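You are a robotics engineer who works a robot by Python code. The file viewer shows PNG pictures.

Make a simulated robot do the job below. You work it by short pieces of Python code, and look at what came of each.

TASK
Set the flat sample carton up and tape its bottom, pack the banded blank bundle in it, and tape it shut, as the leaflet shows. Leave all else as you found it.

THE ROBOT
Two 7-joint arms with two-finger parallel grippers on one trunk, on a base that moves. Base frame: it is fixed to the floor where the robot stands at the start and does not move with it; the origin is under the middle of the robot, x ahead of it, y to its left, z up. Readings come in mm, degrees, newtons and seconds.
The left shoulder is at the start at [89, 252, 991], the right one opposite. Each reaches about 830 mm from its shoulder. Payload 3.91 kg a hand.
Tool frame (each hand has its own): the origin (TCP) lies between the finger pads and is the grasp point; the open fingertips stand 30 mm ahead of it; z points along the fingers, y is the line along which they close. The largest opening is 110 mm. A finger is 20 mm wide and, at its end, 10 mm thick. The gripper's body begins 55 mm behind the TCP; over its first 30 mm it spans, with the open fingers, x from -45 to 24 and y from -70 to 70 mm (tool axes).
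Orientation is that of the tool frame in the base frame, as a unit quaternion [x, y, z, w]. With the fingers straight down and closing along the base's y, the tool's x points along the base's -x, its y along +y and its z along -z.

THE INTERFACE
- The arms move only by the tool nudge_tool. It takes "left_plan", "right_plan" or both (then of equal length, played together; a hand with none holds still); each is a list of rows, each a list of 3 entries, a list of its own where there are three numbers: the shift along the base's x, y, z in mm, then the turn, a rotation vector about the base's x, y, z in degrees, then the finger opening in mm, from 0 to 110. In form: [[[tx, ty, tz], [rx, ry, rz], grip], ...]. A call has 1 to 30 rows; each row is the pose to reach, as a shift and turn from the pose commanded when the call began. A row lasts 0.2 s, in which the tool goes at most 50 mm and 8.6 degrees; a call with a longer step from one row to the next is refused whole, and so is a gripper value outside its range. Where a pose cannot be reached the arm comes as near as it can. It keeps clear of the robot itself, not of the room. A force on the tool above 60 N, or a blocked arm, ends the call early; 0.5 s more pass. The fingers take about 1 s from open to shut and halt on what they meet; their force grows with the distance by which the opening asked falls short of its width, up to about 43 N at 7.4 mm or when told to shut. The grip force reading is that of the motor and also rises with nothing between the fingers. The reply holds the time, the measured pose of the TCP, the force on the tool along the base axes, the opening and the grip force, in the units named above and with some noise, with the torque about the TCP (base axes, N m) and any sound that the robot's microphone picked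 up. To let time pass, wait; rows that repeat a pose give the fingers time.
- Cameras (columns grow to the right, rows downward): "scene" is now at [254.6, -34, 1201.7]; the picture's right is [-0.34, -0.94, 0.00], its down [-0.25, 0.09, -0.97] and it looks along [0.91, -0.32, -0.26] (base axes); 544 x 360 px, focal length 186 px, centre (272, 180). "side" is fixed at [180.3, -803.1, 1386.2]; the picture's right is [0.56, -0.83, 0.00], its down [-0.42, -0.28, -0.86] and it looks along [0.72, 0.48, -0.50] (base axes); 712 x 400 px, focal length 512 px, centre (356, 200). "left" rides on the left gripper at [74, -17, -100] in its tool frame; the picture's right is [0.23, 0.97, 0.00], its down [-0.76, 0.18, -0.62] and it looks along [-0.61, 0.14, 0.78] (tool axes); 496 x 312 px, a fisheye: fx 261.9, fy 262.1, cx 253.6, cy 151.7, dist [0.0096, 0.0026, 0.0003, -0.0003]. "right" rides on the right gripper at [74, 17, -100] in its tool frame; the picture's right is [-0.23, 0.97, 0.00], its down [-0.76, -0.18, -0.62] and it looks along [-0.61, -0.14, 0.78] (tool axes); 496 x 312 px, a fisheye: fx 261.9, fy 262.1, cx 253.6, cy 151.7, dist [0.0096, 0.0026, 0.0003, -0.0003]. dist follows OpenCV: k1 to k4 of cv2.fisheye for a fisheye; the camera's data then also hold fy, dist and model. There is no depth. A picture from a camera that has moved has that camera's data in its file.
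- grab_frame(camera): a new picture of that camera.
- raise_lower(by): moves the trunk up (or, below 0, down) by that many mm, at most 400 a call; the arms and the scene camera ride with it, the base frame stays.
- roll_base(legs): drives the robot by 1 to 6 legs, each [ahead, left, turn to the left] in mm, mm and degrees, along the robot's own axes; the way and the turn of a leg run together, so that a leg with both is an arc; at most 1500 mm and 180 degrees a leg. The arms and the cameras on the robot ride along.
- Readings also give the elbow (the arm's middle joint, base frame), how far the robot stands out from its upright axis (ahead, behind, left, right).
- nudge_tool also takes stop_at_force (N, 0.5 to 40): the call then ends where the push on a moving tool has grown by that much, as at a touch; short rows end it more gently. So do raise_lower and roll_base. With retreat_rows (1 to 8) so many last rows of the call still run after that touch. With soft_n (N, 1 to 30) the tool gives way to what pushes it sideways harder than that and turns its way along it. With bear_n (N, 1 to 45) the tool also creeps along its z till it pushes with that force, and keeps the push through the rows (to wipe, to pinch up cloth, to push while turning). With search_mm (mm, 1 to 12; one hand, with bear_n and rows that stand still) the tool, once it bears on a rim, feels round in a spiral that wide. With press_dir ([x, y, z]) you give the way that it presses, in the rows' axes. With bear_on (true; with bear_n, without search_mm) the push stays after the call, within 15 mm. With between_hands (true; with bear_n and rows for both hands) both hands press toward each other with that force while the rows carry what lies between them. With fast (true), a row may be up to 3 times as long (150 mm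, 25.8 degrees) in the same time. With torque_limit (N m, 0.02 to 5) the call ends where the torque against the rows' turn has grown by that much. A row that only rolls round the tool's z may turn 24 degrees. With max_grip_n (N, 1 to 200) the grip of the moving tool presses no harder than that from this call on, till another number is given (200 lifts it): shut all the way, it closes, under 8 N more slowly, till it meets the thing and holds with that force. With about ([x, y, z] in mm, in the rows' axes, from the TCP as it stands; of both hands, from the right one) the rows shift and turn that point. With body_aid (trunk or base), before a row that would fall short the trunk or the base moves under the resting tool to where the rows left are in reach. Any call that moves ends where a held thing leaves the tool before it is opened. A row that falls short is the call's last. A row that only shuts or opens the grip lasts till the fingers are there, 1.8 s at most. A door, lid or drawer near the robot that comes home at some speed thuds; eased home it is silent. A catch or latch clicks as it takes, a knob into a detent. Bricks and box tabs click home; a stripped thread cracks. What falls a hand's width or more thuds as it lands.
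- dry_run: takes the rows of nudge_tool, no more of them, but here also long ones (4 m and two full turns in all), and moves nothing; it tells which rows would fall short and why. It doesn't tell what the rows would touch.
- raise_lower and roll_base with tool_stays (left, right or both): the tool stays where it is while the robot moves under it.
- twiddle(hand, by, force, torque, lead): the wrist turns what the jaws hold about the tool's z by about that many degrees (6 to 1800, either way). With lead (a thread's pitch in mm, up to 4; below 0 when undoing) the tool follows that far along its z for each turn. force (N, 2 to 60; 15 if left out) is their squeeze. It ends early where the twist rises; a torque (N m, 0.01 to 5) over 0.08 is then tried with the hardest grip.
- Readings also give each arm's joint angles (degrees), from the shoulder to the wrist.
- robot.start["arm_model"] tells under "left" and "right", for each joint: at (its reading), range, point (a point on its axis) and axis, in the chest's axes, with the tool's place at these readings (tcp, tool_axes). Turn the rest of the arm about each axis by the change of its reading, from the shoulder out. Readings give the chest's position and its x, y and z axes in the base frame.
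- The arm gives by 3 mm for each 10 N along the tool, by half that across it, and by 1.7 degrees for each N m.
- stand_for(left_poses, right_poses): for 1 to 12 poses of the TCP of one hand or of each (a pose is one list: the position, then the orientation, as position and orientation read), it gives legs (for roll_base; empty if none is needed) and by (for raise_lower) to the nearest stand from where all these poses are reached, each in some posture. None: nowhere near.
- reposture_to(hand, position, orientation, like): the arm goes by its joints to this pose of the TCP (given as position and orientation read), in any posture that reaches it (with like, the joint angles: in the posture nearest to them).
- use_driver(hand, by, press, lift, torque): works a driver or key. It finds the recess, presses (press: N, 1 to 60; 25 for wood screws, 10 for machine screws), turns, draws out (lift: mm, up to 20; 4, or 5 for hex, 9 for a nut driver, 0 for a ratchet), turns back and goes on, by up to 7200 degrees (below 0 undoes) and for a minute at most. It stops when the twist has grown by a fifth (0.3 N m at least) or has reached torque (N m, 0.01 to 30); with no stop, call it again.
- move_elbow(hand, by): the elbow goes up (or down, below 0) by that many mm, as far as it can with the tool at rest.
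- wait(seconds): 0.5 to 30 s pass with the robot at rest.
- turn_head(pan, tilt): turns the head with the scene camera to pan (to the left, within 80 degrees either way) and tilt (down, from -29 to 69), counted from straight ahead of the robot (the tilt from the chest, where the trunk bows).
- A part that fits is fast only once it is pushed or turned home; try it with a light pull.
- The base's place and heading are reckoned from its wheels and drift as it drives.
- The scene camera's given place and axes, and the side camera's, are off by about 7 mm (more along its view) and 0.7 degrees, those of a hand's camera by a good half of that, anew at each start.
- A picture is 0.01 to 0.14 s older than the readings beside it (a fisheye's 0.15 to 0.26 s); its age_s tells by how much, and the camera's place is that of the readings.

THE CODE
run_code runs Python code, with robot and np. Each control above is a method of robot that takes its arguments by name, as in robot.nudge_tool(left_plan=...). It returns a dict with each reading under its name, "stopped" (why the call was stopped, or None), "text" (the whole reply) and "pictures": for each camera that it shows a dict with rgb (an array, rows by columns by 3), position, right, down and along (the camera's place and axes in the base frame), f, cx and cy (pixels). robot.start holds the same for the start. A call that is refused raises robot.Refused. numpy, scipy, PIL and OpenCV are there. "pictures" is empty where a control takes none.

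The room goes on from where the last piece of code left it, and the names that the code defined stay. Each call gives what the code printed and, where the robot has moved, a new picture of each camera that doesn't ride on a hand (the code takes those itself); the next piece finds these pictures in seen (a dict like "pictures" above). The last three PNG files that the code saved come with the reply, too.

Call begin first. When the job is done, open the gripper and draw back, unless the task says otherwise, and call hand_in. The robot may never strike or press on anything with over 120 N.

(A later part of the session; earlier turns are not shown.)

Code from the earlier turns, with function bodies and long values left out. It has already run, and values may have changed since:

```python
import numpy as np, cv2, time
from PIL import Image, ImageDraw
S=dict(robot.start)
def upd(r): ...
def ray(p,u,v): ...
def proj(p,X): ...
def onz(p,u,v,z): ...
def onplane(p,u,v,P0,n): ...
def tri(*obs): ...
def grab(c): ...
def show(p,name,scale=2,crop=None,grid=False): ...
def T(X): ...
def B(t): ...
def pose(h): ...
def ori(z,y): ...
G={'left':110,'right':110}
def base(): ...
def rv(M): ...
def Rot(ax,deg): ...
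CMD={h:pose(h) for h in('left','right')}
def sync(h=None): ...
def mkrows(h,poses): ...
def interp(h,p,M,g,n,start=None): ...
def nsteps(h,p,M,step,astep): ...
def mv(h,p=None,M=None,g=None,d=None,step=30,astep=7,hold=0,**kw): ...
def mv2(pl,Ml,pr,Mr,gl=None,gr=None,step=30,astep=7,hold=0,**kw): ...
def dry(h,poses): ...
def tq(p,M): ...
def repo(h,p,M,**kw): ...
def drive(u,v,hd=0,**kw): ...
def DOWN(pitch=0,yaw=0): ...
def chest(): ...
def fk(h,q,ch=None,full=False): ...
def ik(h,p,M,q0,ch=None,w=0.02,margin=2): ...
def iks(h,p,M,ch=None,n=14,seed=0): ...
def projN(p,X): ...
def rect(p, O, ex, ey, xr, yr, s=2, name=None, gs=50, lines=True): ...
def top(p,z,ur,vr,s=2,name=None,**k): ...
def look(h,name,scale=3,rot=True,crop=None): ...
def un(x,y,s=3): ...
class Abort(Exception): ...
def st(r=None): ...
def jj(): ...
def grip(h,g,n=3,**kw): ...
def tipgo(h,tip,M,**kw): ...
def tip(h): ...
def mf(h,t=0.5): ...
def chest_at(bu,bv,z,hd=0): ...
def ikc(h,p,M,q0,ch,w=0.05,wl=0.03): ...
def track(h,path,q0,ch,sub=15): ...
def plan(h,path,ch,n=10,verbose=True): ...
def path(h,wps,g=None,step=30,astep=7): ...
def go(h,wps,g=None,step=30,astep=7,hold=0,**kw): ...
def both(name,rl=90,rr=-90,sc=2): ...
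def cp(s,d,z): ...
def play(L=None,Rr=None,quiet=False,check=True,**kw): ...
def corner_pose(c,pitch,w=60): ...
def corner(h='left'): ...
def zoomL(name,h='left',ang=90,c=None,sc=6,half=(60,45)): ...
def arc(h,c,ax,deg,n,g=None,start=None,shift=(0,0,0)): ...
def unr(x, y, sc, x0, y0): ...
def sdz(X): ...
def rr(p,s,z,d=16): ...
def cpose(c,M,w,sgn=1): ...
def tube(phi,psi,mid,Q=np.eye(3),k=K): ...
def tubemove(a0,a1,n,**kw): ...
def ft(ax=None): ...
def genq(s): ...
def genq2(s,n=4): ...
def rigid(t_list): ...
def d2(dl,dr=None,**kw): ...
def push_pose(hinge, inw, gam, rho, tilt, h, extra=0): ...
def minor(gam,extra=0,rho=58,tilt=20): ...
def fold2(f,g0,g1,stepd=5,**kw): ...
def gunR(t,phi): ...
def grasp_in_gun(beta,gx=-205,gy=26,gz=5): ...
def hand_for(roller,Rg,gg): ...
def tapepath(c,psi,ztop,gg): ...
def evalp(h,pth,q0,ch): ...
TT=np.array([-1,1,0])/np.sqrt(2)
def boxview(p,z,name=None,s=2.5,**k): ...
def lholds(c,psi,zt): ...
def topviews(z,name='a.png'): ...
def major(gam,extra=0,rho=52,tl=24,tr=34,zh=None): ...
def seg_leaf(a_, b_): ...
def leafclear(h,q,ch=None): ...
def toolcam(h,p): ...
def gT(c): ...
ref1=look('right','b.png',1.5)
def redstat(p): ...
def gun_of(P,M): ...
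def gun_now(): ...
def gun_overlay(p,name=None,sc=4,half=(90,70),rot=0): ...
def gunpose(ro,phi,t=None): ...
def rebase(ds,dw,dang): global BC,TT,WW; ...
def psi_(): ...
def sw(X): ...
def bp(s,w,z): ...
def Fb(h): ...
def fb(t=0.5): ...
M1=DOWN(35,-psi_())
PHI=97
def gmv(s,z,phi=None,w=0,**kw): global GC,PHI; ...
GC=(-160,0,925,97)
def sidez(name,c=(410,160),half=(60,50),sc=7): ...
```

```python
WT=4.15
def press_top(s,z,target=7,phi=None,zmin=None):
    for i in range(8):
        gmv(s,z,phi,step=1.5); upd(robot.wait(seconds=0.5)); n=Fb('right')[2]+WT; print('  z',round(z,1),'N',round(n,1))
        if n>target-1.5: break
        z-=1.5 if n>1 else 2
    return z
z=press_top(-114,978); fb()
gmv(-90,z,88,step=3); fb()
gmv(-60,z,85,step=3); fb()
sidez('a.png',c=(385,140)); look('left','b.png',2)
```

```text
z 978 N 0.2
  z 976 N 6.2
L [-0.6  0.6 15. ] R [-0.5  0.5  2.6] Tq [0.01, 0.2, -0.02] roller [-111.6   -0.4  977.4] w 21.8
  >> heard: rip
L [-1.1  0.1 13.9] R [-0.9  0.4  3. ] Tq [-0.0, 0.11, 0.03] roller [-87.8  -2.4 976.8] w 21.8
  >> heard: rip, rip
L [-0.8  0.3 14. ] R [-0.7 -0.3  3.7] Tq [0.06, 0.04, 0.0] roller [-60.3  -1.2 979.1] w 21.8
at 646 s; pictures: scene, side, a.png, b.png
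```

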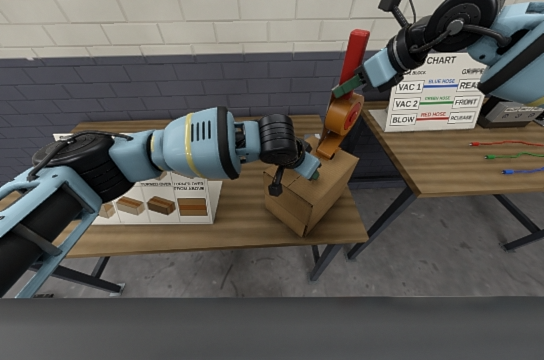

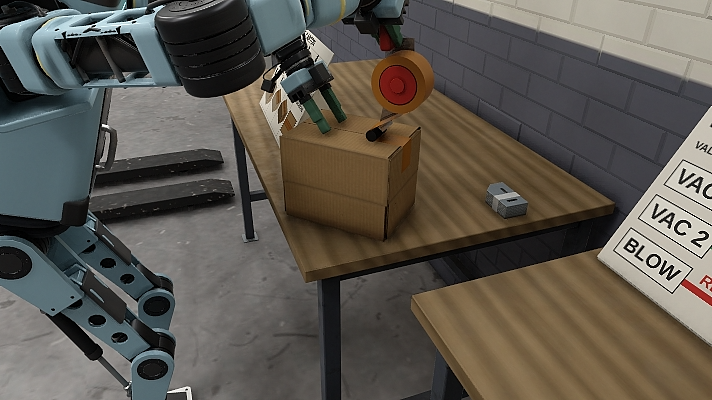

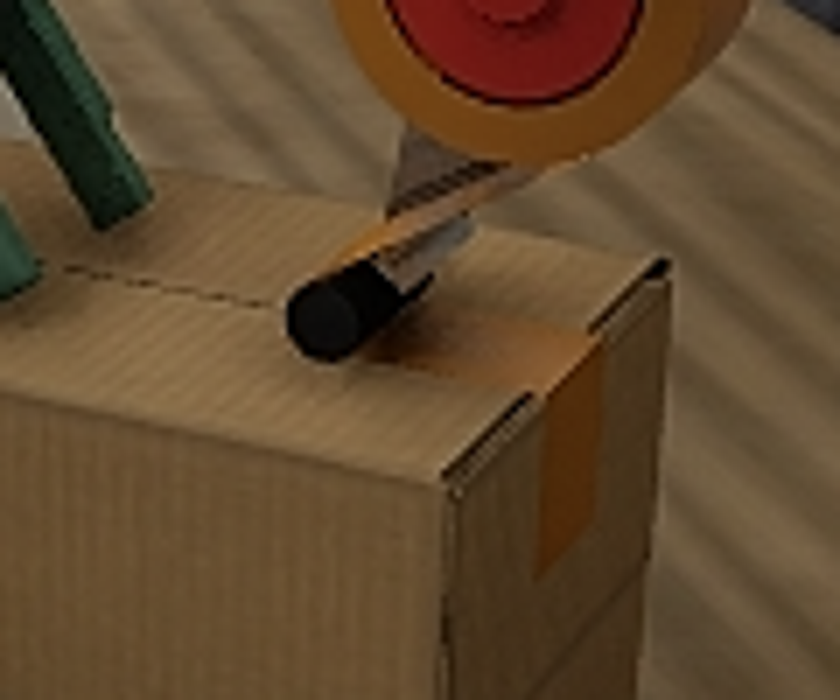

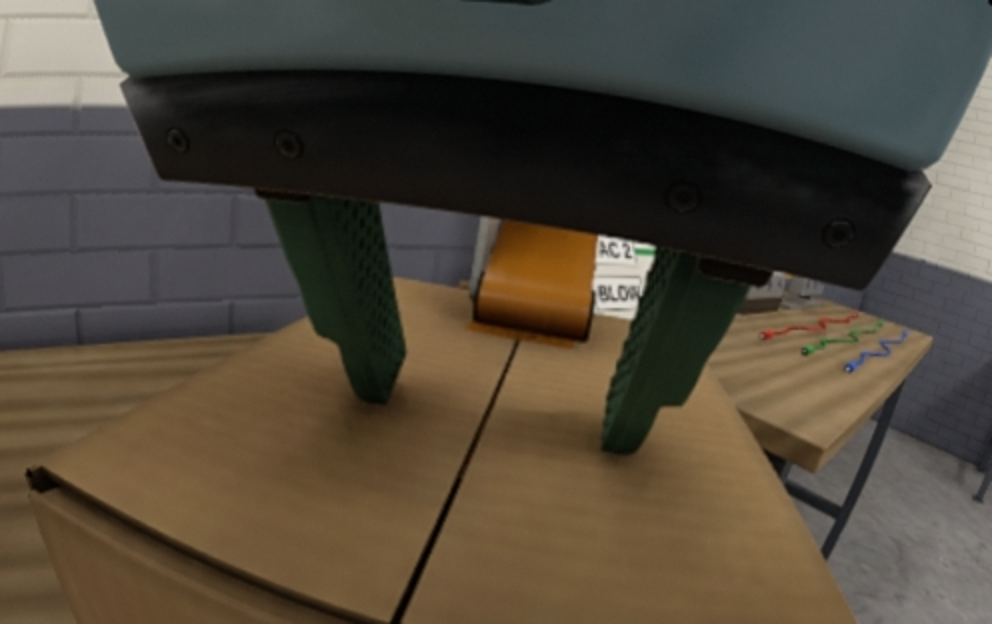

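```python
gmv(-20,z,85,w=1,step=3); fb()
r=mv('left',d=(0,0,10),step=2,quiet=True,check=False); fb()
M2=DOWN(22,-psi_()-90)
def tp_(s,w,z,M): return (bp(s,w,z)-30*M[:,2],M)
r=go('left',[tp_(60,0,1010,M1),tp_(70,70,1010,DOWN(28,-psi_()-45)),tp_(45,66,1000,M2)],g=70,step=15,hold=1,quiet=True); fb(); jj()
sidez('a.png',c=(375,130))
```

```text
>> heard: rip, rip
L [-0.6 -0.2 14.1] R [-0.8 -0.1  3.2] Tq [0.04, 0.08, -0.05] roller [-19.4  -1.1 978. ] w 21.8
L [ 0.2 -0.  -0.2] R [-0.4 -0.4  3. ] Tq [0.11, 0.09, -0.01] roller [-19.4  -0.7 978.1] w 21.8
L [-0.3 -0.1  0.1] R [-0.4  0.1  4.6] Tq [0.09, 0.15, 0.02] roller [-19.1  -0.6 978.1] w 21.8
qL [106.4, -4.3, -78.1, 39.2, 100.7, -95.1, -89.4] [  -1.1  543.2 1180.4] qR [122.8, 48.7, -87.3, 104.7, -91.9, 56.3, 12.1] [ -77.5 -137.4 1251.4]
at 657 s; pictures: scene, side, a.png
```

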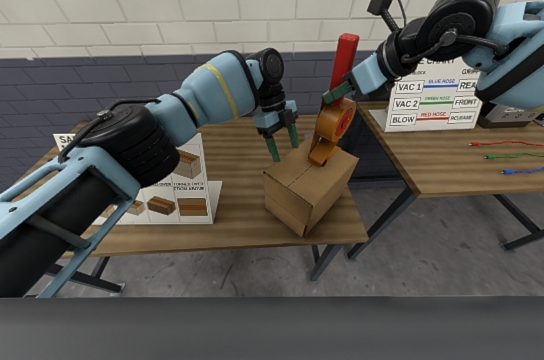

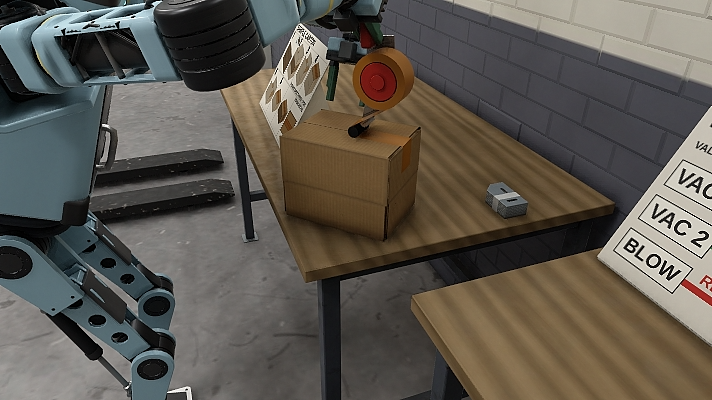

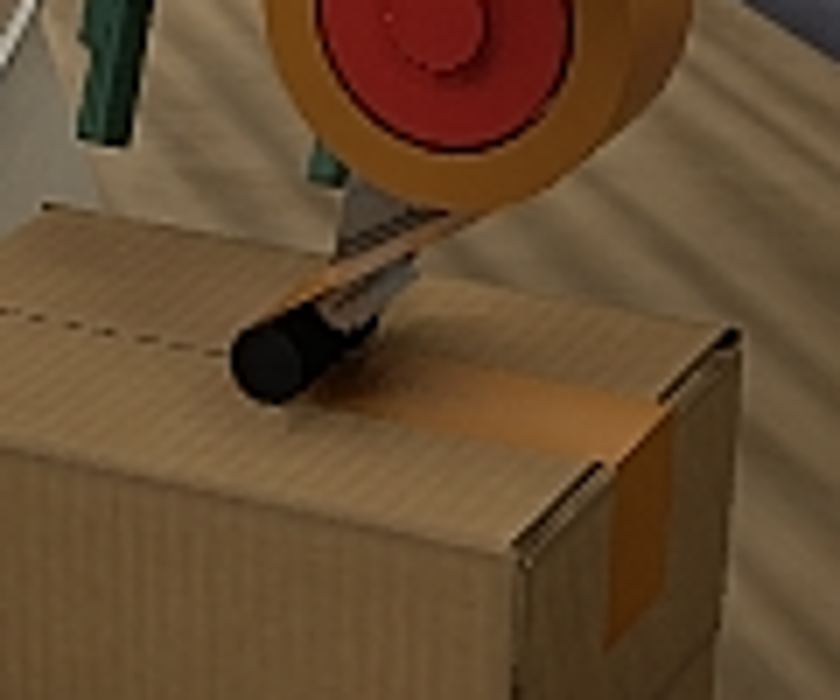

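```python
r=tipgo('left',bp(45,66,978),M2,step=4,quiet=True)
r=tipgo('left',bp(45,66,967),M2,step=1.5,quiet=True,check=False); fb()
for s,phi in ((0,80),(20,74),(40,68),(60,62),(80,56),(97,50),(112,45)):
    gmv(s,z,phi,w=1,step=3,astep=1.5); print(s,round(z,1),end=' '); fb(); n=Fb('right')[2]+WT
    k=1/(0.25+0.03*(0.2*np.cos(np.radians(phi)))**2*1000); z+=np.clip((n-6.5)/k,-2.5,2.5)*0.8
jj(); print(redstat(gT('right')))
```

```text
off left [-1.8 -1.   5.4] 0.5
L [-0.4  0.6 10.5] R [-0.4  0.2  4.5] Tq [0.05, 0.11, -0.04] roller [-19.8  -0.9 978. ] w 21.8
  >> heard: rip
0 976 L [-0.3  0.6  9.6] R [-1.4  0.4  5.5] Tq [0.09, -0.13, 0.0] roller [ -0.9   1.7 978.2] w 21.8
  off right [-3.2 -1.   2.4] 0.3
  >> heard: rip
20 976.7 L [-0.4 -0.2  9.5] R [-0.4 -0.2  1.3] Tq [-0.02, -0.05, -0.01] roller [ 20.8  -1.3 979.2] w 21.8
40 976.4 L [-0.2  0.9  9.7] R [-1.4  0.1  6.4] Tq [-0.07, -0.56, 0.04] roller [ 36.8   2.1 977.9] w 21.8
  >> heard: rip
60 977.8 L [0.  0.2 9.6] R [-0.6  0.2  3. ] Tq [-0.04, -0.37, 0.02] roller [ 55.6   1.5 978.3] w 21.8
  >> heard: rip
80 978.1 L [-0.2  0.8  9.6] R [-0.8  0.4  4.5] Tq [-0.06, -0.67, 0.01] roller [ 76.4   1.6 978. ] w 21.8
  >> heard: rip
97 979.2 L [ 0.1 -0.4  9.4] R [-0.   0.1  1.5] Tq [-0.1, -0.43, 0.02] roller [ 93.8   2.8 978. ] w 21.8
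  >> heard: rip
112 978.7 L [-0.2 -0.2  9.6] R [-0.8 -0.1  1.2] Tq [-0.08, -0.46, -0.02] roller [113.4   0.8 978.5] w 21.8
qL [105.0, -4.3, -81.4, 39.1, 102.3, -92.0, -90.5] [   2.   544.1 1172.2] qR [134.3, 7.4, -97.3, 133.5, -128.9, 97.6, 62.9] [  -8.9   80.6 1330.4]
([112, 238, 110, 253, 109, 270], [142, 145])
at 677 s; pictures: scene, side
```

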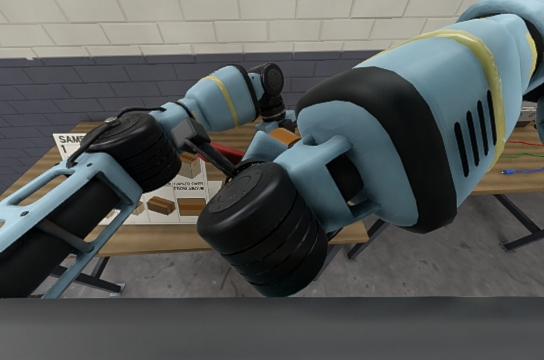

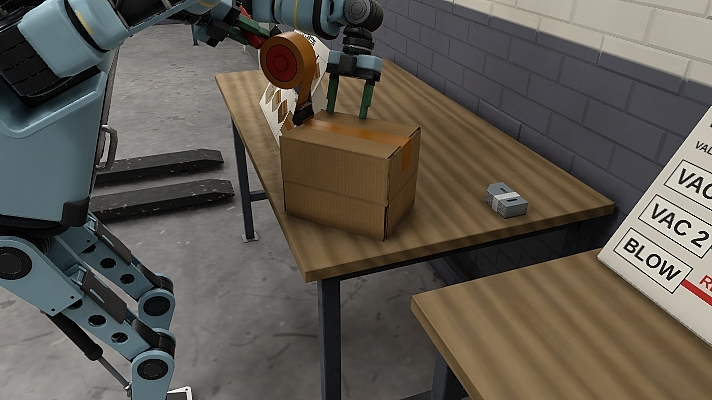

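```python
import inspect
def _play(L=None,Rr=None,quiet=False,**kw):
    n=max(len(x) for x in (L,Rr) if x); r=None
    seq={h:(x+[x[-1]]*(n-len(x))) for h,x in(('left',L),('right',Rr)) if x}
    for i in range(0,n,30):
        args={h+'_plan':mkrows(h,x[i:i+30]) for h,x in seq.items()}
        r=upd(robot.nudge_tool(**args,**kw))
        for h,x in seq.items():
            e=x[i:i+30][-1]; G[h]=e[2]
            if r['stopped'] or any(k in kw for k in('bear_n','soft_n')): sync(h)
            else:
                CMD[h]=(np.array(e[0],float),e[1])
                pm,Mm=pose(h); err=np.linalg.norm(pm-e[0]); ae=np.linalg.norm(rv(Mm@e[1].T))
                if err>9 or ae>3: print('  off',h,pm-e[0],round(ae,1))
        if r['stopped']: break
    if not quiet: st(r)
    else:
        if r['stopped']: print('STOPPED',r['stopped'][:100])
        if 'heard' in r['text'] and 'rip' not in r['text'].split('heard')[1].split('\n')[0]: print('  heard',r['text'].split('heard')[1].split('\n')[0])
    return r
pl=gT('left'); show(pl,'a.png',2.5); sidez('b.png',c=(320,120))
gp=gunpose(bp(133,1,900),38); print(dry('right',[gunpose(bp(125,1,975),38),gp,gunpose(bp(133,1,900),75)]))
```

```text
every row is in reach
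at 677 s; pictures: scene, side, a.png, b.png
```

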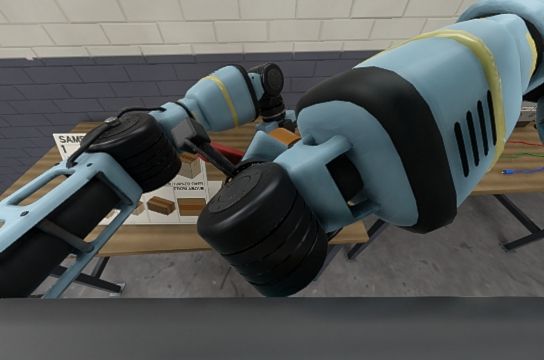

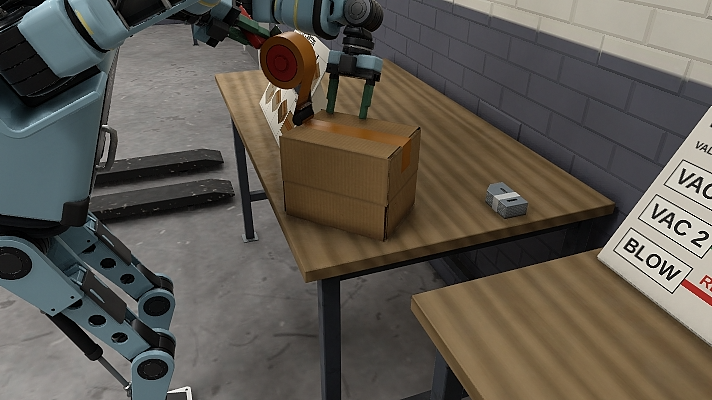

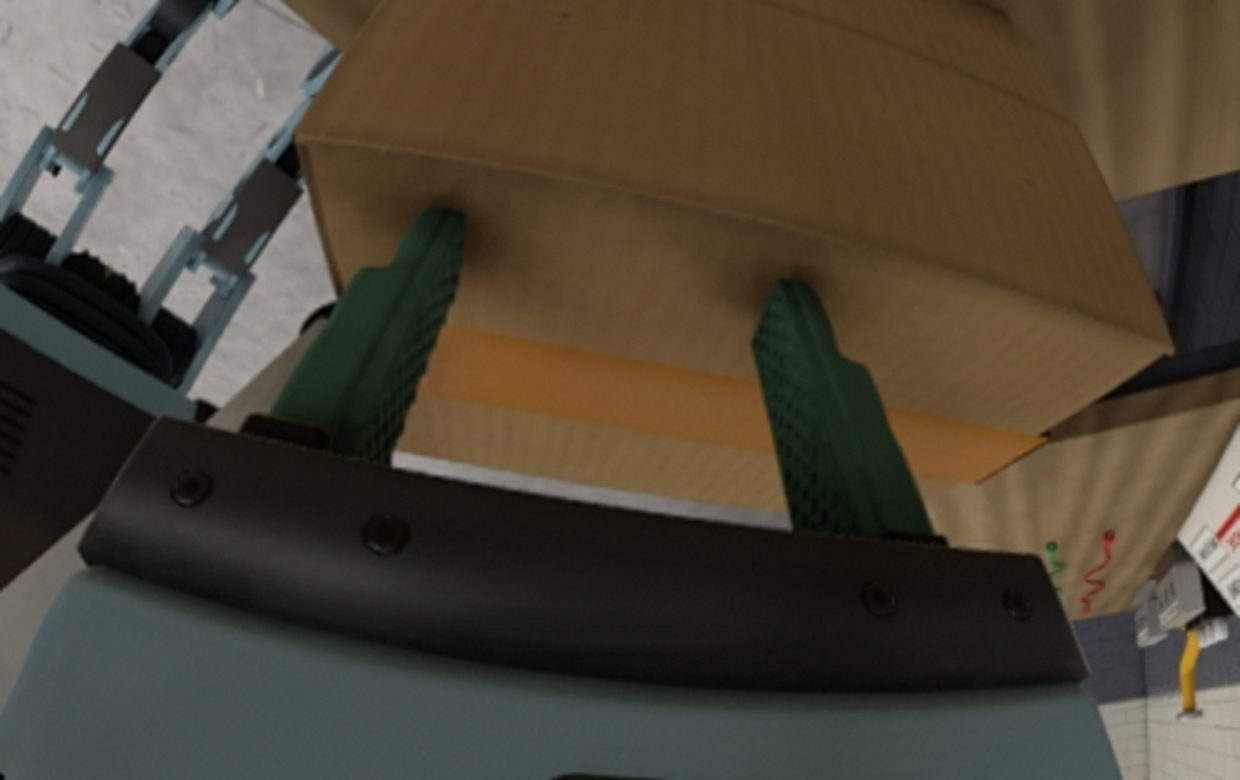

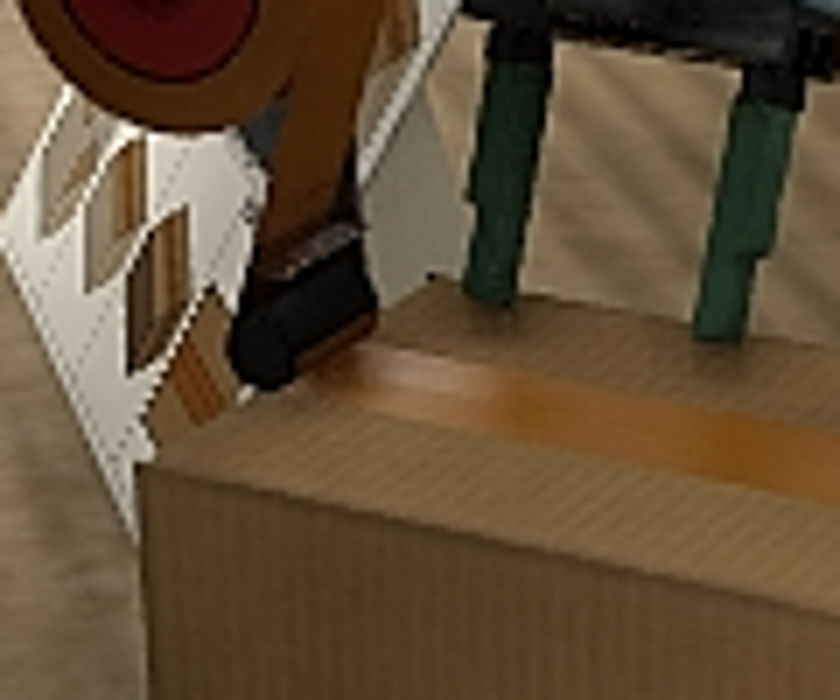

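```python
for s,zz,phi in ((120,977,42),(126,974,40),(130,968,38),(131,960,38),(131,950,38)):
    gmv(s,zz,phi,w=1,step=1.5,astep=1); print(s,zz,end=' '); fb()
    if Fb('right')[0]>8: break
sidez('b.png',c=(300,130))
```

```text
120 977 L [-0.5 -0.1  9.5] R [ 2.6  0.  -0.1] Tq [0.01, 0.24, -0.01] roller [125.2   0.9 974.2] w 21.8
  >> heard: rip
126 974 L [-1.5  0.3 12.4] R [ 0.9  0.2 -3.7] Tq [0.02, 0.37, 0.0] roller [130.5   0.4 968.5] w 21.8
130 968 L [-0.5  0.3 12.5] R [ 0.3 -0.3 -4.1] Tq [0.02, 0.41, -0.02] roller [132.5  -0.2 964.5] w 21.8
131 960 L [-2.6  0.9 12.6] R [ 2.8 -0.1  0.5] Tq [-0.08, 0.06, 0.05] roller [132.    0.5 960.3] w 21.8
131 950 L [-6.3  1.7 11.8] R [11.8 -1.2 15.3] Tq [0.04, -0.92, 0.01] roller [133.1   1.1 959.3] w 21.8
at 687 s; pictures: scene, side, b.png
```

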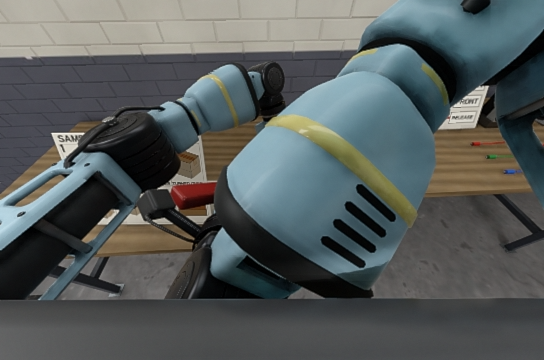

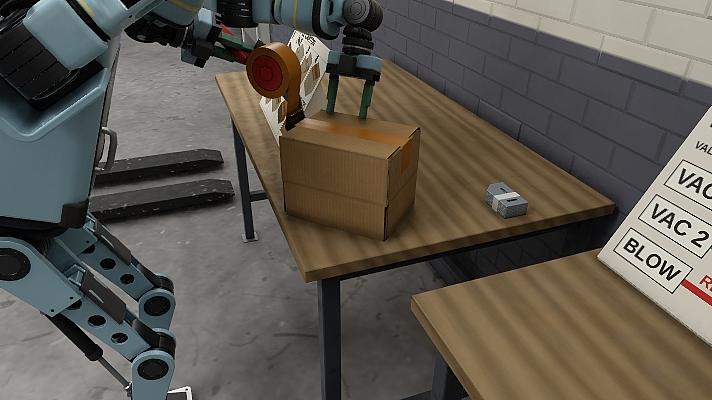

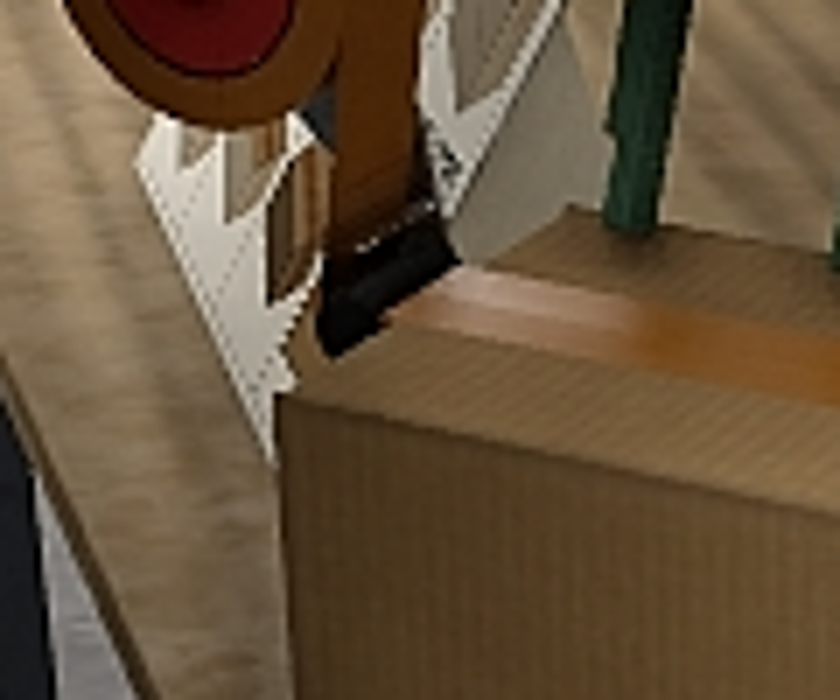

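```python
gmv(133,962,38,w=1,step=2); fb()
gmv(139,962,38,w=1,step=1.5); fb()
for zz in (956,950):
    gmv(139,zz,38,w=1,step=1.5); print(zz,end=' '); fb()
    if Fb('right')[2]>4: break
sidez('b.png',c=(300,130),half=(40,35),sc=10); print(redstat(gT('right')))
```

```text
STOPPED stopped in row 7 (right hand): the arm was blocked (arm near the robot's body); the commanded pose i
  >> stopped in row 7 (right hand): the arm was blocked (arm near the robot's body); the commanded pose is now the measured one
L [1.1 1.1 1.7] R [ 0.1 -0.4 -4.4] Tq [0.06, 0.32, -0.02] roller [133.5   0.3 960.2] w 21.8
Traceback (most recent call last):
  File "code103", line 3, in <module>
    gmv(139,962,38,w=1,step=1.5); fb()
    ~~~^^^^^^^^^^^^^^^^^^^^^^^^^
  File "code95", line 10, in gmv
    r=play(Rr=x+[x[-1]]*hold,quiet=True,**kw); PHI=phi; GC=(s,w,z,phi)
  File "code39", line 11, in play
    if 'fall short' in t: raise Abort(t)
                          ^^^^^^^^^^^^^^
Abort: right hand would fall short: row 3, 4, 5 (row 3: the arm would meet the robot's body; short by 4.0 mm and 0.0 degrees; the last pose is in reach with the trunk moved by 50.0 mm; with body_aid the robot looks for a place from which the rows are in reach)
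at 689 s; pictures: scene, side
```

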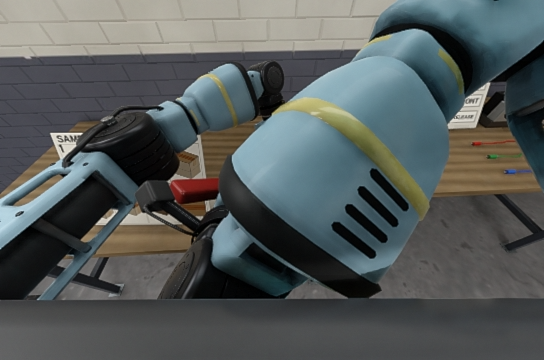

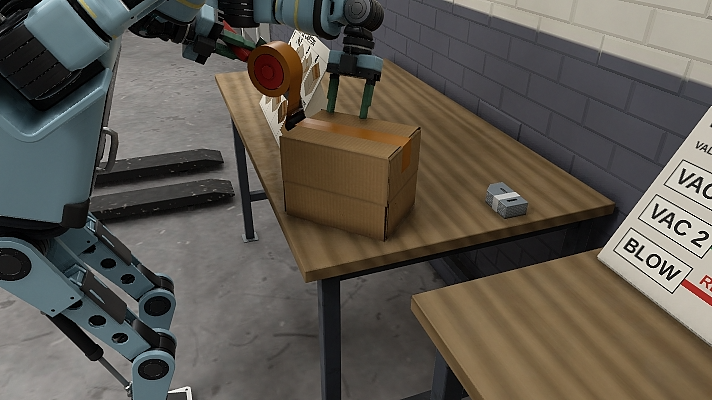

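```python
def wrist_in_chest(P,M,ch): return ch[1].T@(P-190*M[:,2]-ch[0])
print(base(),chest()[0],wrist_in_chest(*pose('right'),chest())); jj()
qR=np.array(S['right_joint angles']); qL=np.array(S['left_joint angles'])
rest=[gunpose(bp(140,1,960),38),gunpose(bp(140,1,890),38),gunpose(bp(140,1,890),80)]
for bu,bv,hd,cz in ((-420,340,0,1205),(-440,380,-15,1205),(-440,340,-15,1205),(-450,320,-20,1205),(-440,300,-10,1205),(-460,300,-20,1205),(-420,280,0,1205)):
    ch=chest_at(bu,bv,cz,hd); a_=evalp('right',rest,qR,ch); b_=evalp('left',[tp_(45,66,969,M2)],qL,ch)
    print(bu,bv,hd,a_[:2],b_[:2],[np.round(wrist_in_chest(*x,ch)) for x in rest[:2]])
```

```text
(np.float64(-366.5628089932755), np.float64(341.74409587139826), np.float64(1.3999999999999986)) [-339.4  337.7 1198.8] [148.2  35.8  46.8]
qL [105.8, -3.8, -80.8, 40.4, 101.8, -92.4, -89.6] [   3.6  546.  1170.3] qR [141.5, -7.1, -104.8, 131.5, -126.4, 99.7, 73.4] [ -34.8  165.3 1354.2]
-420 340 0 (np.float64(0.1), 14) (np.float64(26.2), 8) [array([196.,  41.,  54.]), array([219.,  41., -12.])]
-440 380 -15 (np.float64(0.1), 13) (np.float64(0.0), 25) [array([206.,  66.,  58.]), array([230.,  66.,  -8.])]
-440 340 -15 (np.float64(0.1), 9) (np.float64(0.0), 25) [array([196., 105.,  54.]), array([220., 105., -12.])]
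-450 320 -20 (np.float64(0.1), 3) (np.float64(0.0), 25) [array([189., 147.,  52.]), array([213., 147., -14.])]
-440 300 -10 (np.float64(0.1), 6) (np.float64(0.0), 25) [array([198., 123.,  55.]), array([221., 123., -11.])]
-460 300 -20 (np.float64(0.1), 1) (np.float64(0.0), 25) [array([192., 169.,  53.]), array([215., 169., -13.])]
-420 280 0 (np.float64(0.1), 8) (np.float64(5.3), 10) [array([196., 101.,  54.]), array([219., 101., -12.])]
at 689 s; pictures: none, as the robot has not moved
```

```python
sync(); r=mv('left',d=(0,0,6),step=2,quiet=True,check=False)
u0,v0,h0=base(); c_,s__=np.cos(np.radians(h0)),np.sin(np.radians(h0))
d=np.array([-425-u0,355-v0]); 
r=upd(robot.roll_base(legs=[[float(c_*d[0]+s__*d[1]),float(-s__*d[0]+c_*d[1]),-7.]],tool_stays='both')); sync(); st(r); print(base()); fb()
u0,v0,h0=base(); c_,s__=np.cos(np.radians(h0-4)),np.sin(np.radians(h0-4))
d=np.array([-448-u0,378-v0]); 
r=upd(robot.roll_base(legs=[[float(c_*d[0]+s__*d[1]),float(-s__*d[0]+c_*d[1]),float(-15-h0)]],tool_stays='both')); sync(); st(r); print(base()); fb(); jj()
sidez('b.png',c=(320,125))
```

```text
>> stops so far: 3
  >> cut short: leg 1
L [ 204.9  308.9 1006.4] z [-0.26, -0.28, -0.92] y [0.73, -0.68, -0.0] F [ 0.   0.1 -0.2] w 70.0 g 0.0
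R [ -13.8  403.4 1107. ] z [0.89, 0.14, -0.44] y [0.46, -0.42, 0.78] F [ 0.4  0.4 -3.9] w 21.8 g 43.1
(np.float64(-391.2738485863694), np.float64(343.5258147685714), np.float64(-1.8000000000000043))
L [ 0.1 -0.3 -0.1] R [ 0.1  0.5 -4.3] Tq [0.0, 0.29, 0.0] roller [132.5   1.1 959.1] w 21.8
  >> the left forearm leant on something, up to 21 N
  >> stops so far: 3
L [ 204.9  307.9 1006.7] z [-0.26, -0.27, -0.93] y [0.73, -0.68, -0.0] F [ 0.7 -0.3 -0.7] w 70.0 g 0.0
R [ -12.8  400.2 1107.4] z [0.89, 0.15, -0.44] y [0.45, -0.42, 0.78] F [-2.5 -9.2 -3. ] w 21.8 g 43.1
(np.float64(-443.71727958656294), np.float64(382.39182234496064), np.float64(-15.200000000000003))
L [ 0.1  0.  -0.5] R [-3.7 -7.1 -3.1] Tq [-0.26, 0.5, 0.42] roller [129.7   1.9 957.2] w 21.8
qL [108.3, -0.5, -79.2, 16.0, 100.7, -95.3, -100.7] [ -20.7  492.5 1185.2] qR [139.2, -4.0, -109.3, 119.9, -140.9, 76.1, 58.2] [-172.    95.  1342.8]
at 698 s; pictures: scene, side, b.png
```

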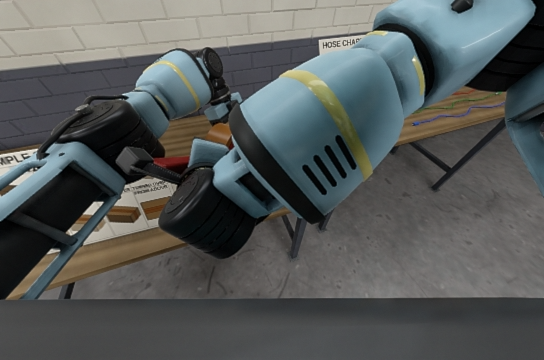

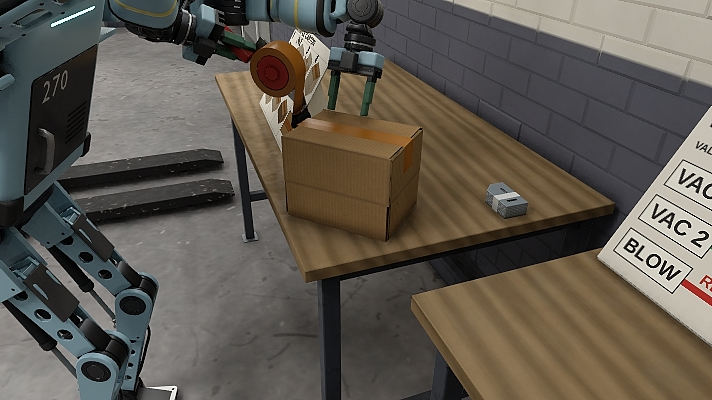

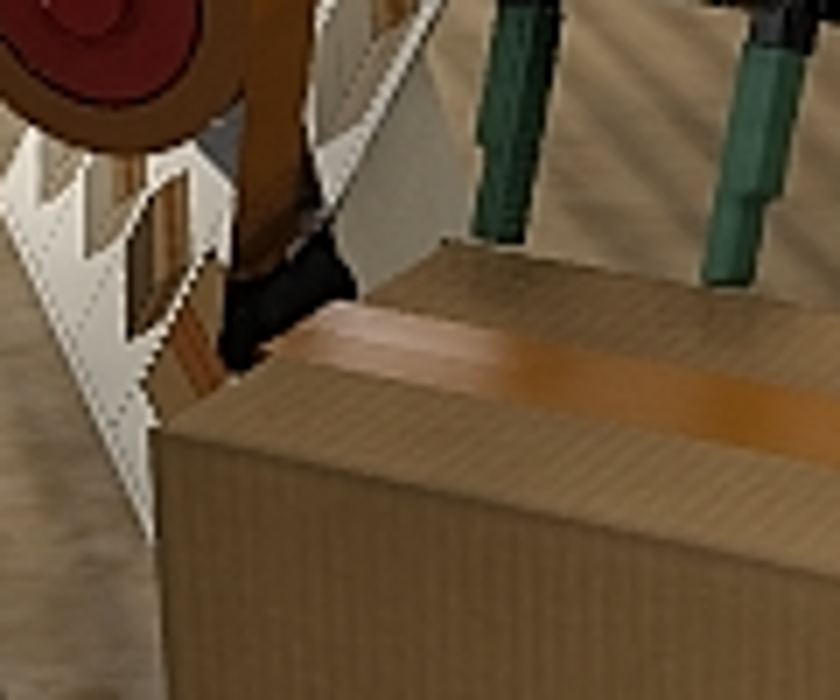

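```python
r=mv('left',d=(-20,70,30),step=12,check=False); fb(); jj(); print(redstat(gT('right')))
show(gT('side'),'a.png',3,(60,0,460,260))
```

```text
>> the left forearm leant on something, up to 7 N
  >> stops so far: 3
L [ 184.2  377.5 1037.1] z [-0.26, -0.27, -0.93] y [0.73, -0.69, -0.0] F [-0.2  0.5  0.2] w 70.0 g 0.1
R [ -13.6  400.1 1107.5] z [0.89, 0.15, -0.44] y [0.46, -0.42, 0.78] F [ 1.  -0.4 -5.1] w 21.8 g 43.3
L [ 0.3 -0.2  0.2] R [-0.1 -0.  -4.2] Tq [0.09, 0.3, -0.01] roller [130.6   1.6 959.1] w 21.8
qL [106.5, 22.3, -75.8, 53.4, 101.7, -96.7, -85.3] [  -1.8  622.4 1176.6] qR [139.2, -4.7, -109.1, 119.3, -140.1, 76.6, 58.0] [-168.9  100.9 1338.3]
([142, 226, 110, 248, 113, 270], [149, 149])
at 701 s; pictures: scene, side, a.png
```

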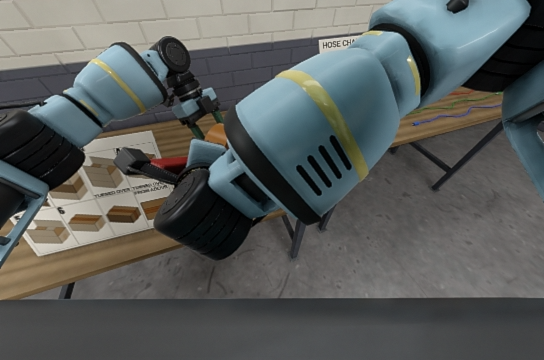

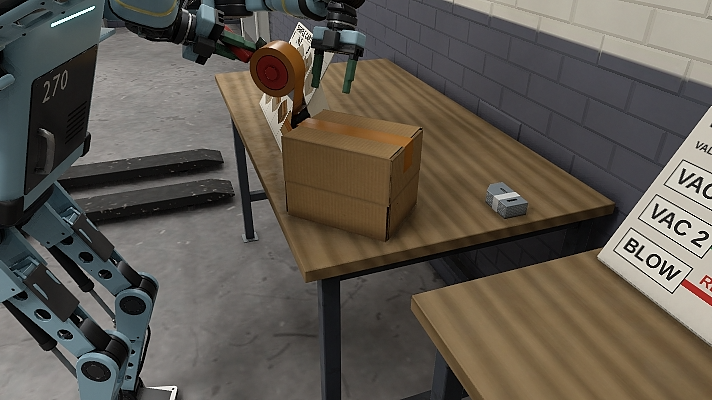

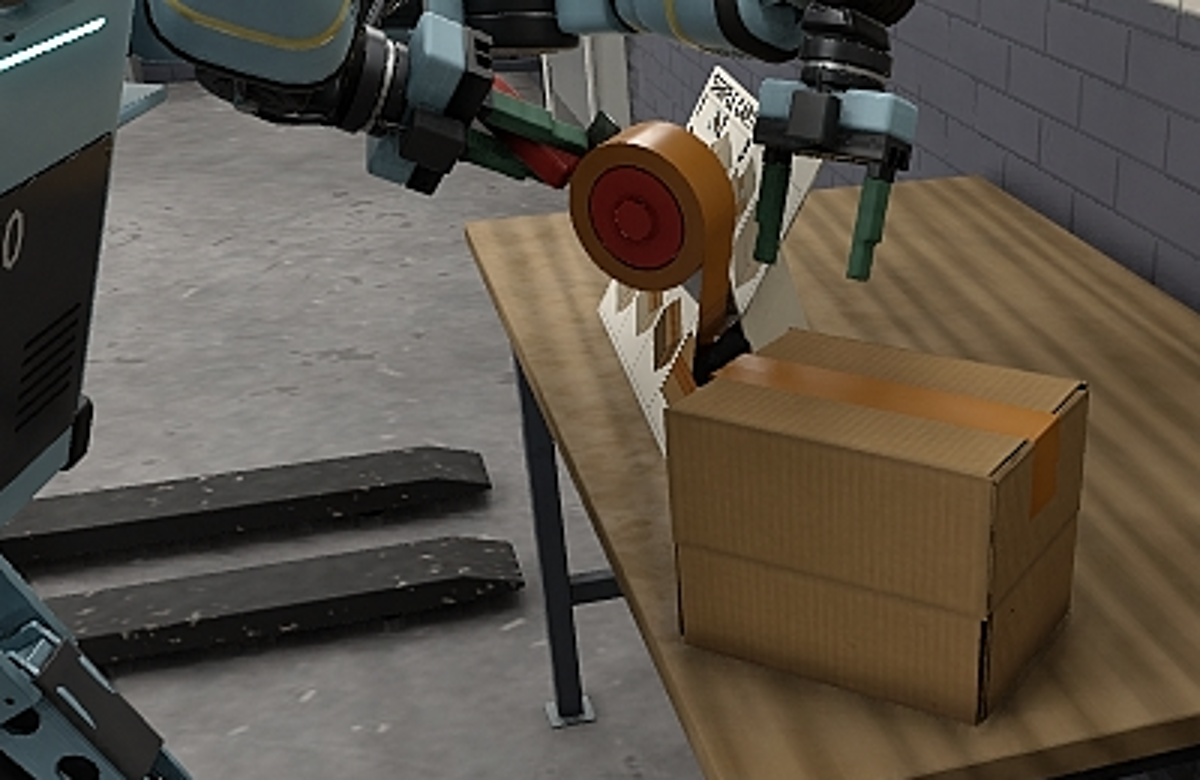

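```python
pr=gT('right'); pl=gT('left')
W=Image.new('RGB',(1488,468+0)); 
W.paste(Image.fromarray(ref1['rgb']).rotate(180).resize((744,468)),(0,0)); W.paste(Image.fromarray(pr['rgb']).rotate(180).resize((744,468)),(744,0)); W.save('a.png')
W=Image.new('RGB',(1470,560)); W.paste(boxview(pl,967),(0,0)); W.paste(gun_overlay(pl,rot=180),(750,0)); W.save('b.png'); print(sw(pose('left')[0]))
```

```text
[ 103.5  113.5 1036.7]
at 701 s; pictures: a.png, b.png
```

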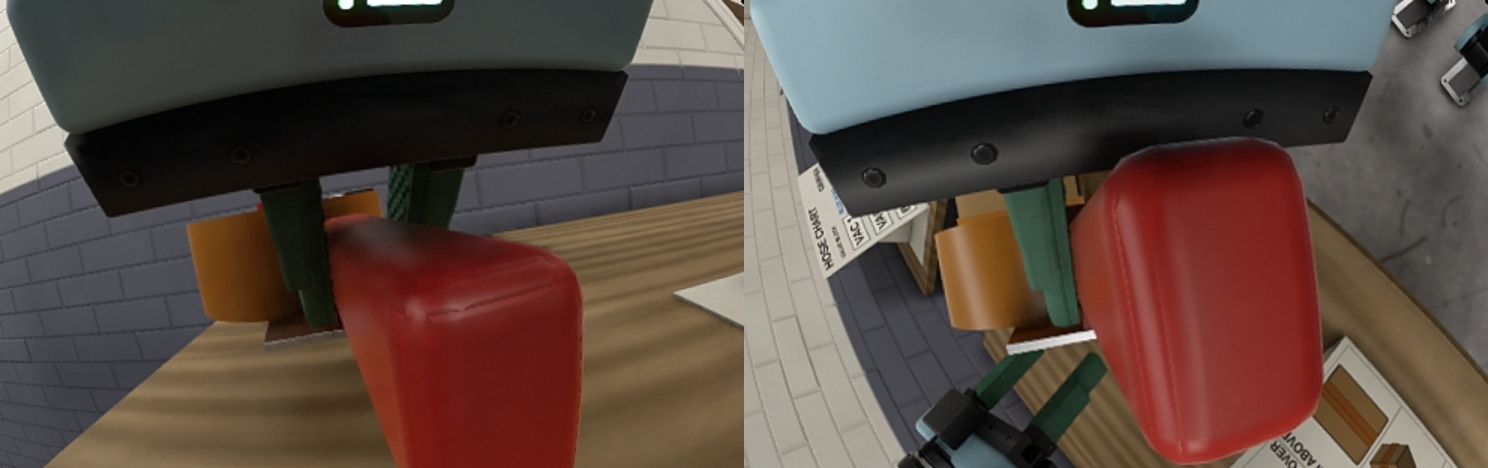

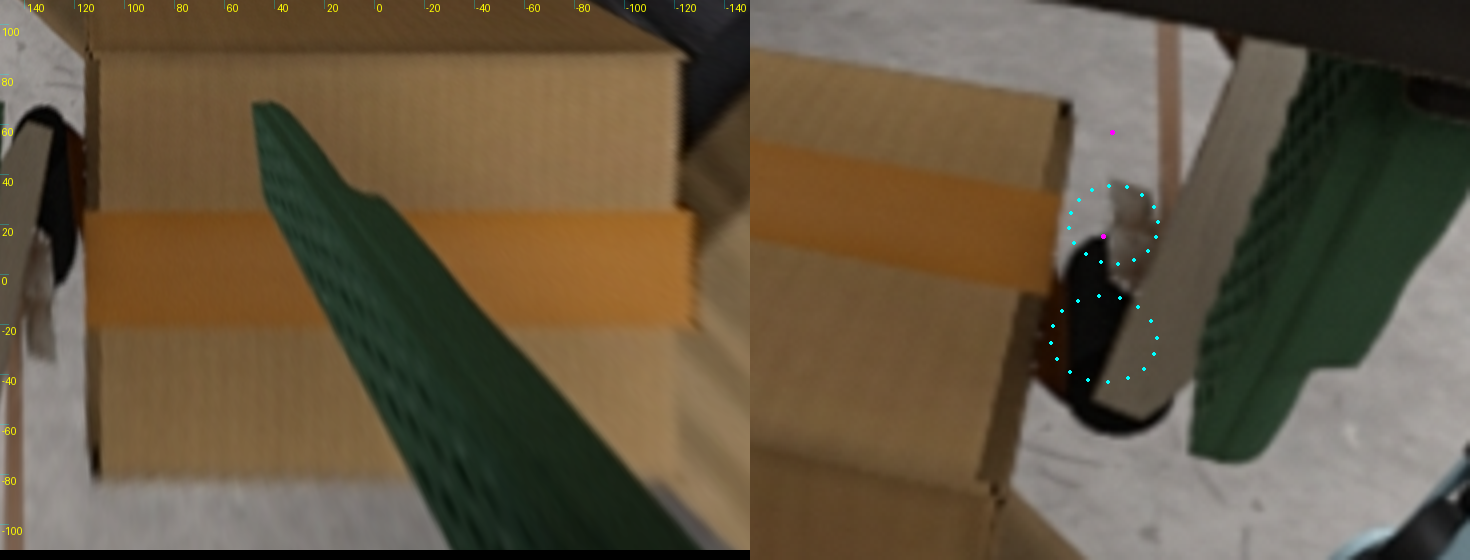

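```python
gg=(np.array([-197.6,32.8,3.8]),grasp_in_gun(50.5)[1])
rebase(-5.5,3.5,0); print(sw(gun_now()[0]))
r=mv('left',d=(-10,40,30),step=12,quiet=True)
sync('right'); r=mv('right',*gunpose(bp(137,-1.5,959),38),step=2,astep=1,quiet=True); GC=(137,-1.5,959,38); PHI=38; fb()
def segd(a0,a1,b0,b1):
    A=np.linspace(a0,a1,20); B_=np.linspace(b0,b1,20); return np.min(np.linalg.norm(A[:,None]-B_[None],axis=2))
def armclear(qL,P,M,ch):
    # axis distance of the left upper arm and forearm to the gun's handle, right camera and right hand
    _,_,pts=fk('left',qL,ch,True); ro,Rg=gun_of(P,M)
    items=[(ro+Rg@np.array([-100,45,0]),ro+Rg@np.array([-295,33,0])),(P+M@np.array([74,17,-100]),P+M@np.array([74,17,-130])),(P+M@np.array([0,-70,-70]),P+M@np.array([0,70,-70]))]
    return round(min(segd(a_,b_,*it) for a_,b_ in((pts[1],pts[3]),(pts[3],pts[5])) for it in items))
qR=np.array(S['right_joint angles']); qL=np.array(S['left_joint angles'])
rest=[gunpose(bp(136,-1.5,960),38),gunpose(bp(136,-1.5,890),38),gunpose(bp(136,-1.5,890),60),gunpose(bp(136,-1.5,890),80)]
print(base(),wrist_in_chest(*pose('right'),chest()))
for bu,bv,hd in ((-444,382,-15),(-425,450,-25),(-420,450,-18),(-410,480,-28),(-430,430,-20)):
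    ch=chest_at(bu,bv,1200,hd); a_=evalp('right',rest,qR,ch); b_=evalp('left',[tp_(55,66,969,M2)],qL,ch); q=b_[2][0][0]
    print(bu,bv,hd,a_[:2],b_[:2],'q4',round(q[3]),[armclear(q,*x,ch) for x in rest],np.round(wrist_in_chest(*rest[0],ch)),leafclear('left',q,ch))
```

```text
BC [189.8 222.7   0. ] psi 42.76
[136.8  16.3 959.7]
L [ 0.1 -0.3 -0.2] R [-0.1  0.5 -4.3] Tq [-0.01, 0.34, 0.01] roller [137.   -2.4 960.3] w 21.8
(np.float64(-443.63617320466403), np.float64(382.4503181124594), np.float64(-15.200000000000003)) [211.5  80.8  78.1]
-444 382 -15 (np.float64(0.1), 15) (np.float64(0.0), 25) q4 32 [95, 112, 118, 133] [210.  79.  75.] 160
-425 450 -25 (np.float64(0.1), 14) (np.float64(0.0), 27) q4 53 [166, 174, 175, 161] [204.  52.  73.] 138
-420 450 -18 (np.float64(0.1), 16) (np.float64(0.0), 25) q4 37 [141, 153, 149, 149] [204.  20.  73.] 149
-410 480 -28 (np.float64(0.1), 12) (np.float64(0.0), 28) q4 58 [189, 197, 191, 168] [202.  31.  72.] 131
-430 430 -20 (np.float64(0.1), 15) (np.float64(0.0), 25) q4 43 [142, 152, 154, 152] [205.  51.  74.] 147
at 705 s; pictures: scene, side
```

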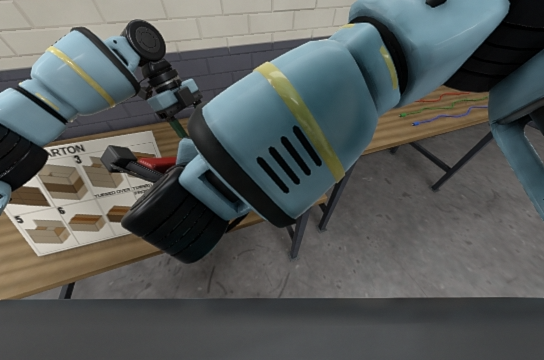

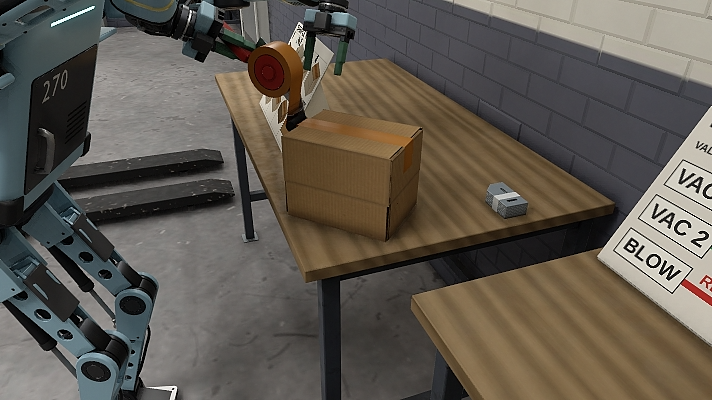

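```python
r=mv('left',d=(-20,40,50),step=15,quiet=True)
u0,v0,h0=base(); hm=(h0-25)/2; c_,s__=np.cos(np.radians(hm)),np.sin(np.radians(hm)); d=np.array([-428-u0,450-v0])
r=upd(robot.roll_base(legs=[[float(c_*d[0]+s__*d[1]),float(-s__*d[0]+c_*d[1]),float(-25-h0)]],tool_stays='right')); sync(); st(r); print(base()); fb(); jj()
M2=DOWN(22,-psi_()-90)
r=mv('left',bp(100,113,1040),M2,g=110,step=15,hold=2,quiet=True); print(armclear(S['left_joint angles'],*pose('right'),chest()))
pl=gT('left'); W=Image.new('RGB',(1470,560)); W.paste(boxview(pl,967),(0,0)); W.paste(gun_overlay(pl,rot=180),(750,0)); W.save('b.png'); fb()
```

```text
>> stops so far: 3
L [ 176.8  421.9 1116.9] z [-0.3, -0.22, -0.93] y [0.6, -0.8, -0.0] F [ 0.1  1.2 -0.1] w 70.0 g 0.1
R [ -14.8  401.5 1108. ] z [0.88, 0.05, -0.48] y [0.45, -0.42, 0.79] F [ 0.2 -0.7 -5. ] w 21.8 g 43.0
(np.float64(-431.09457796109257), np.float64(448.82771176983664), np.float64(-24.800000000000004))
L [-0.2  0.4  0.1] R [-0.5  0.  -4.1] Tq [0.04, 0.36, 0.0] roller [136.9  -3.7 959.9] w 21.8
qL [111.3, 36.7, -72.6, 69.7, 107.1, -104.3, -79.6] [  48.6  697.1 1207.2] qR [139.7, -4.1, -107.8, 120.9, -138.4, 73.8, 52.8] [-207.7  122.7 1344.6]
205
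L [-0.2  0.1  0.1] R [-0.2 -0.1 -4.7] Tq [0.02, 0.31, -0.02] roller [136.5  -3.4 959.6] w 21.8
at 712 s; pictures: scene, side, b.png
```

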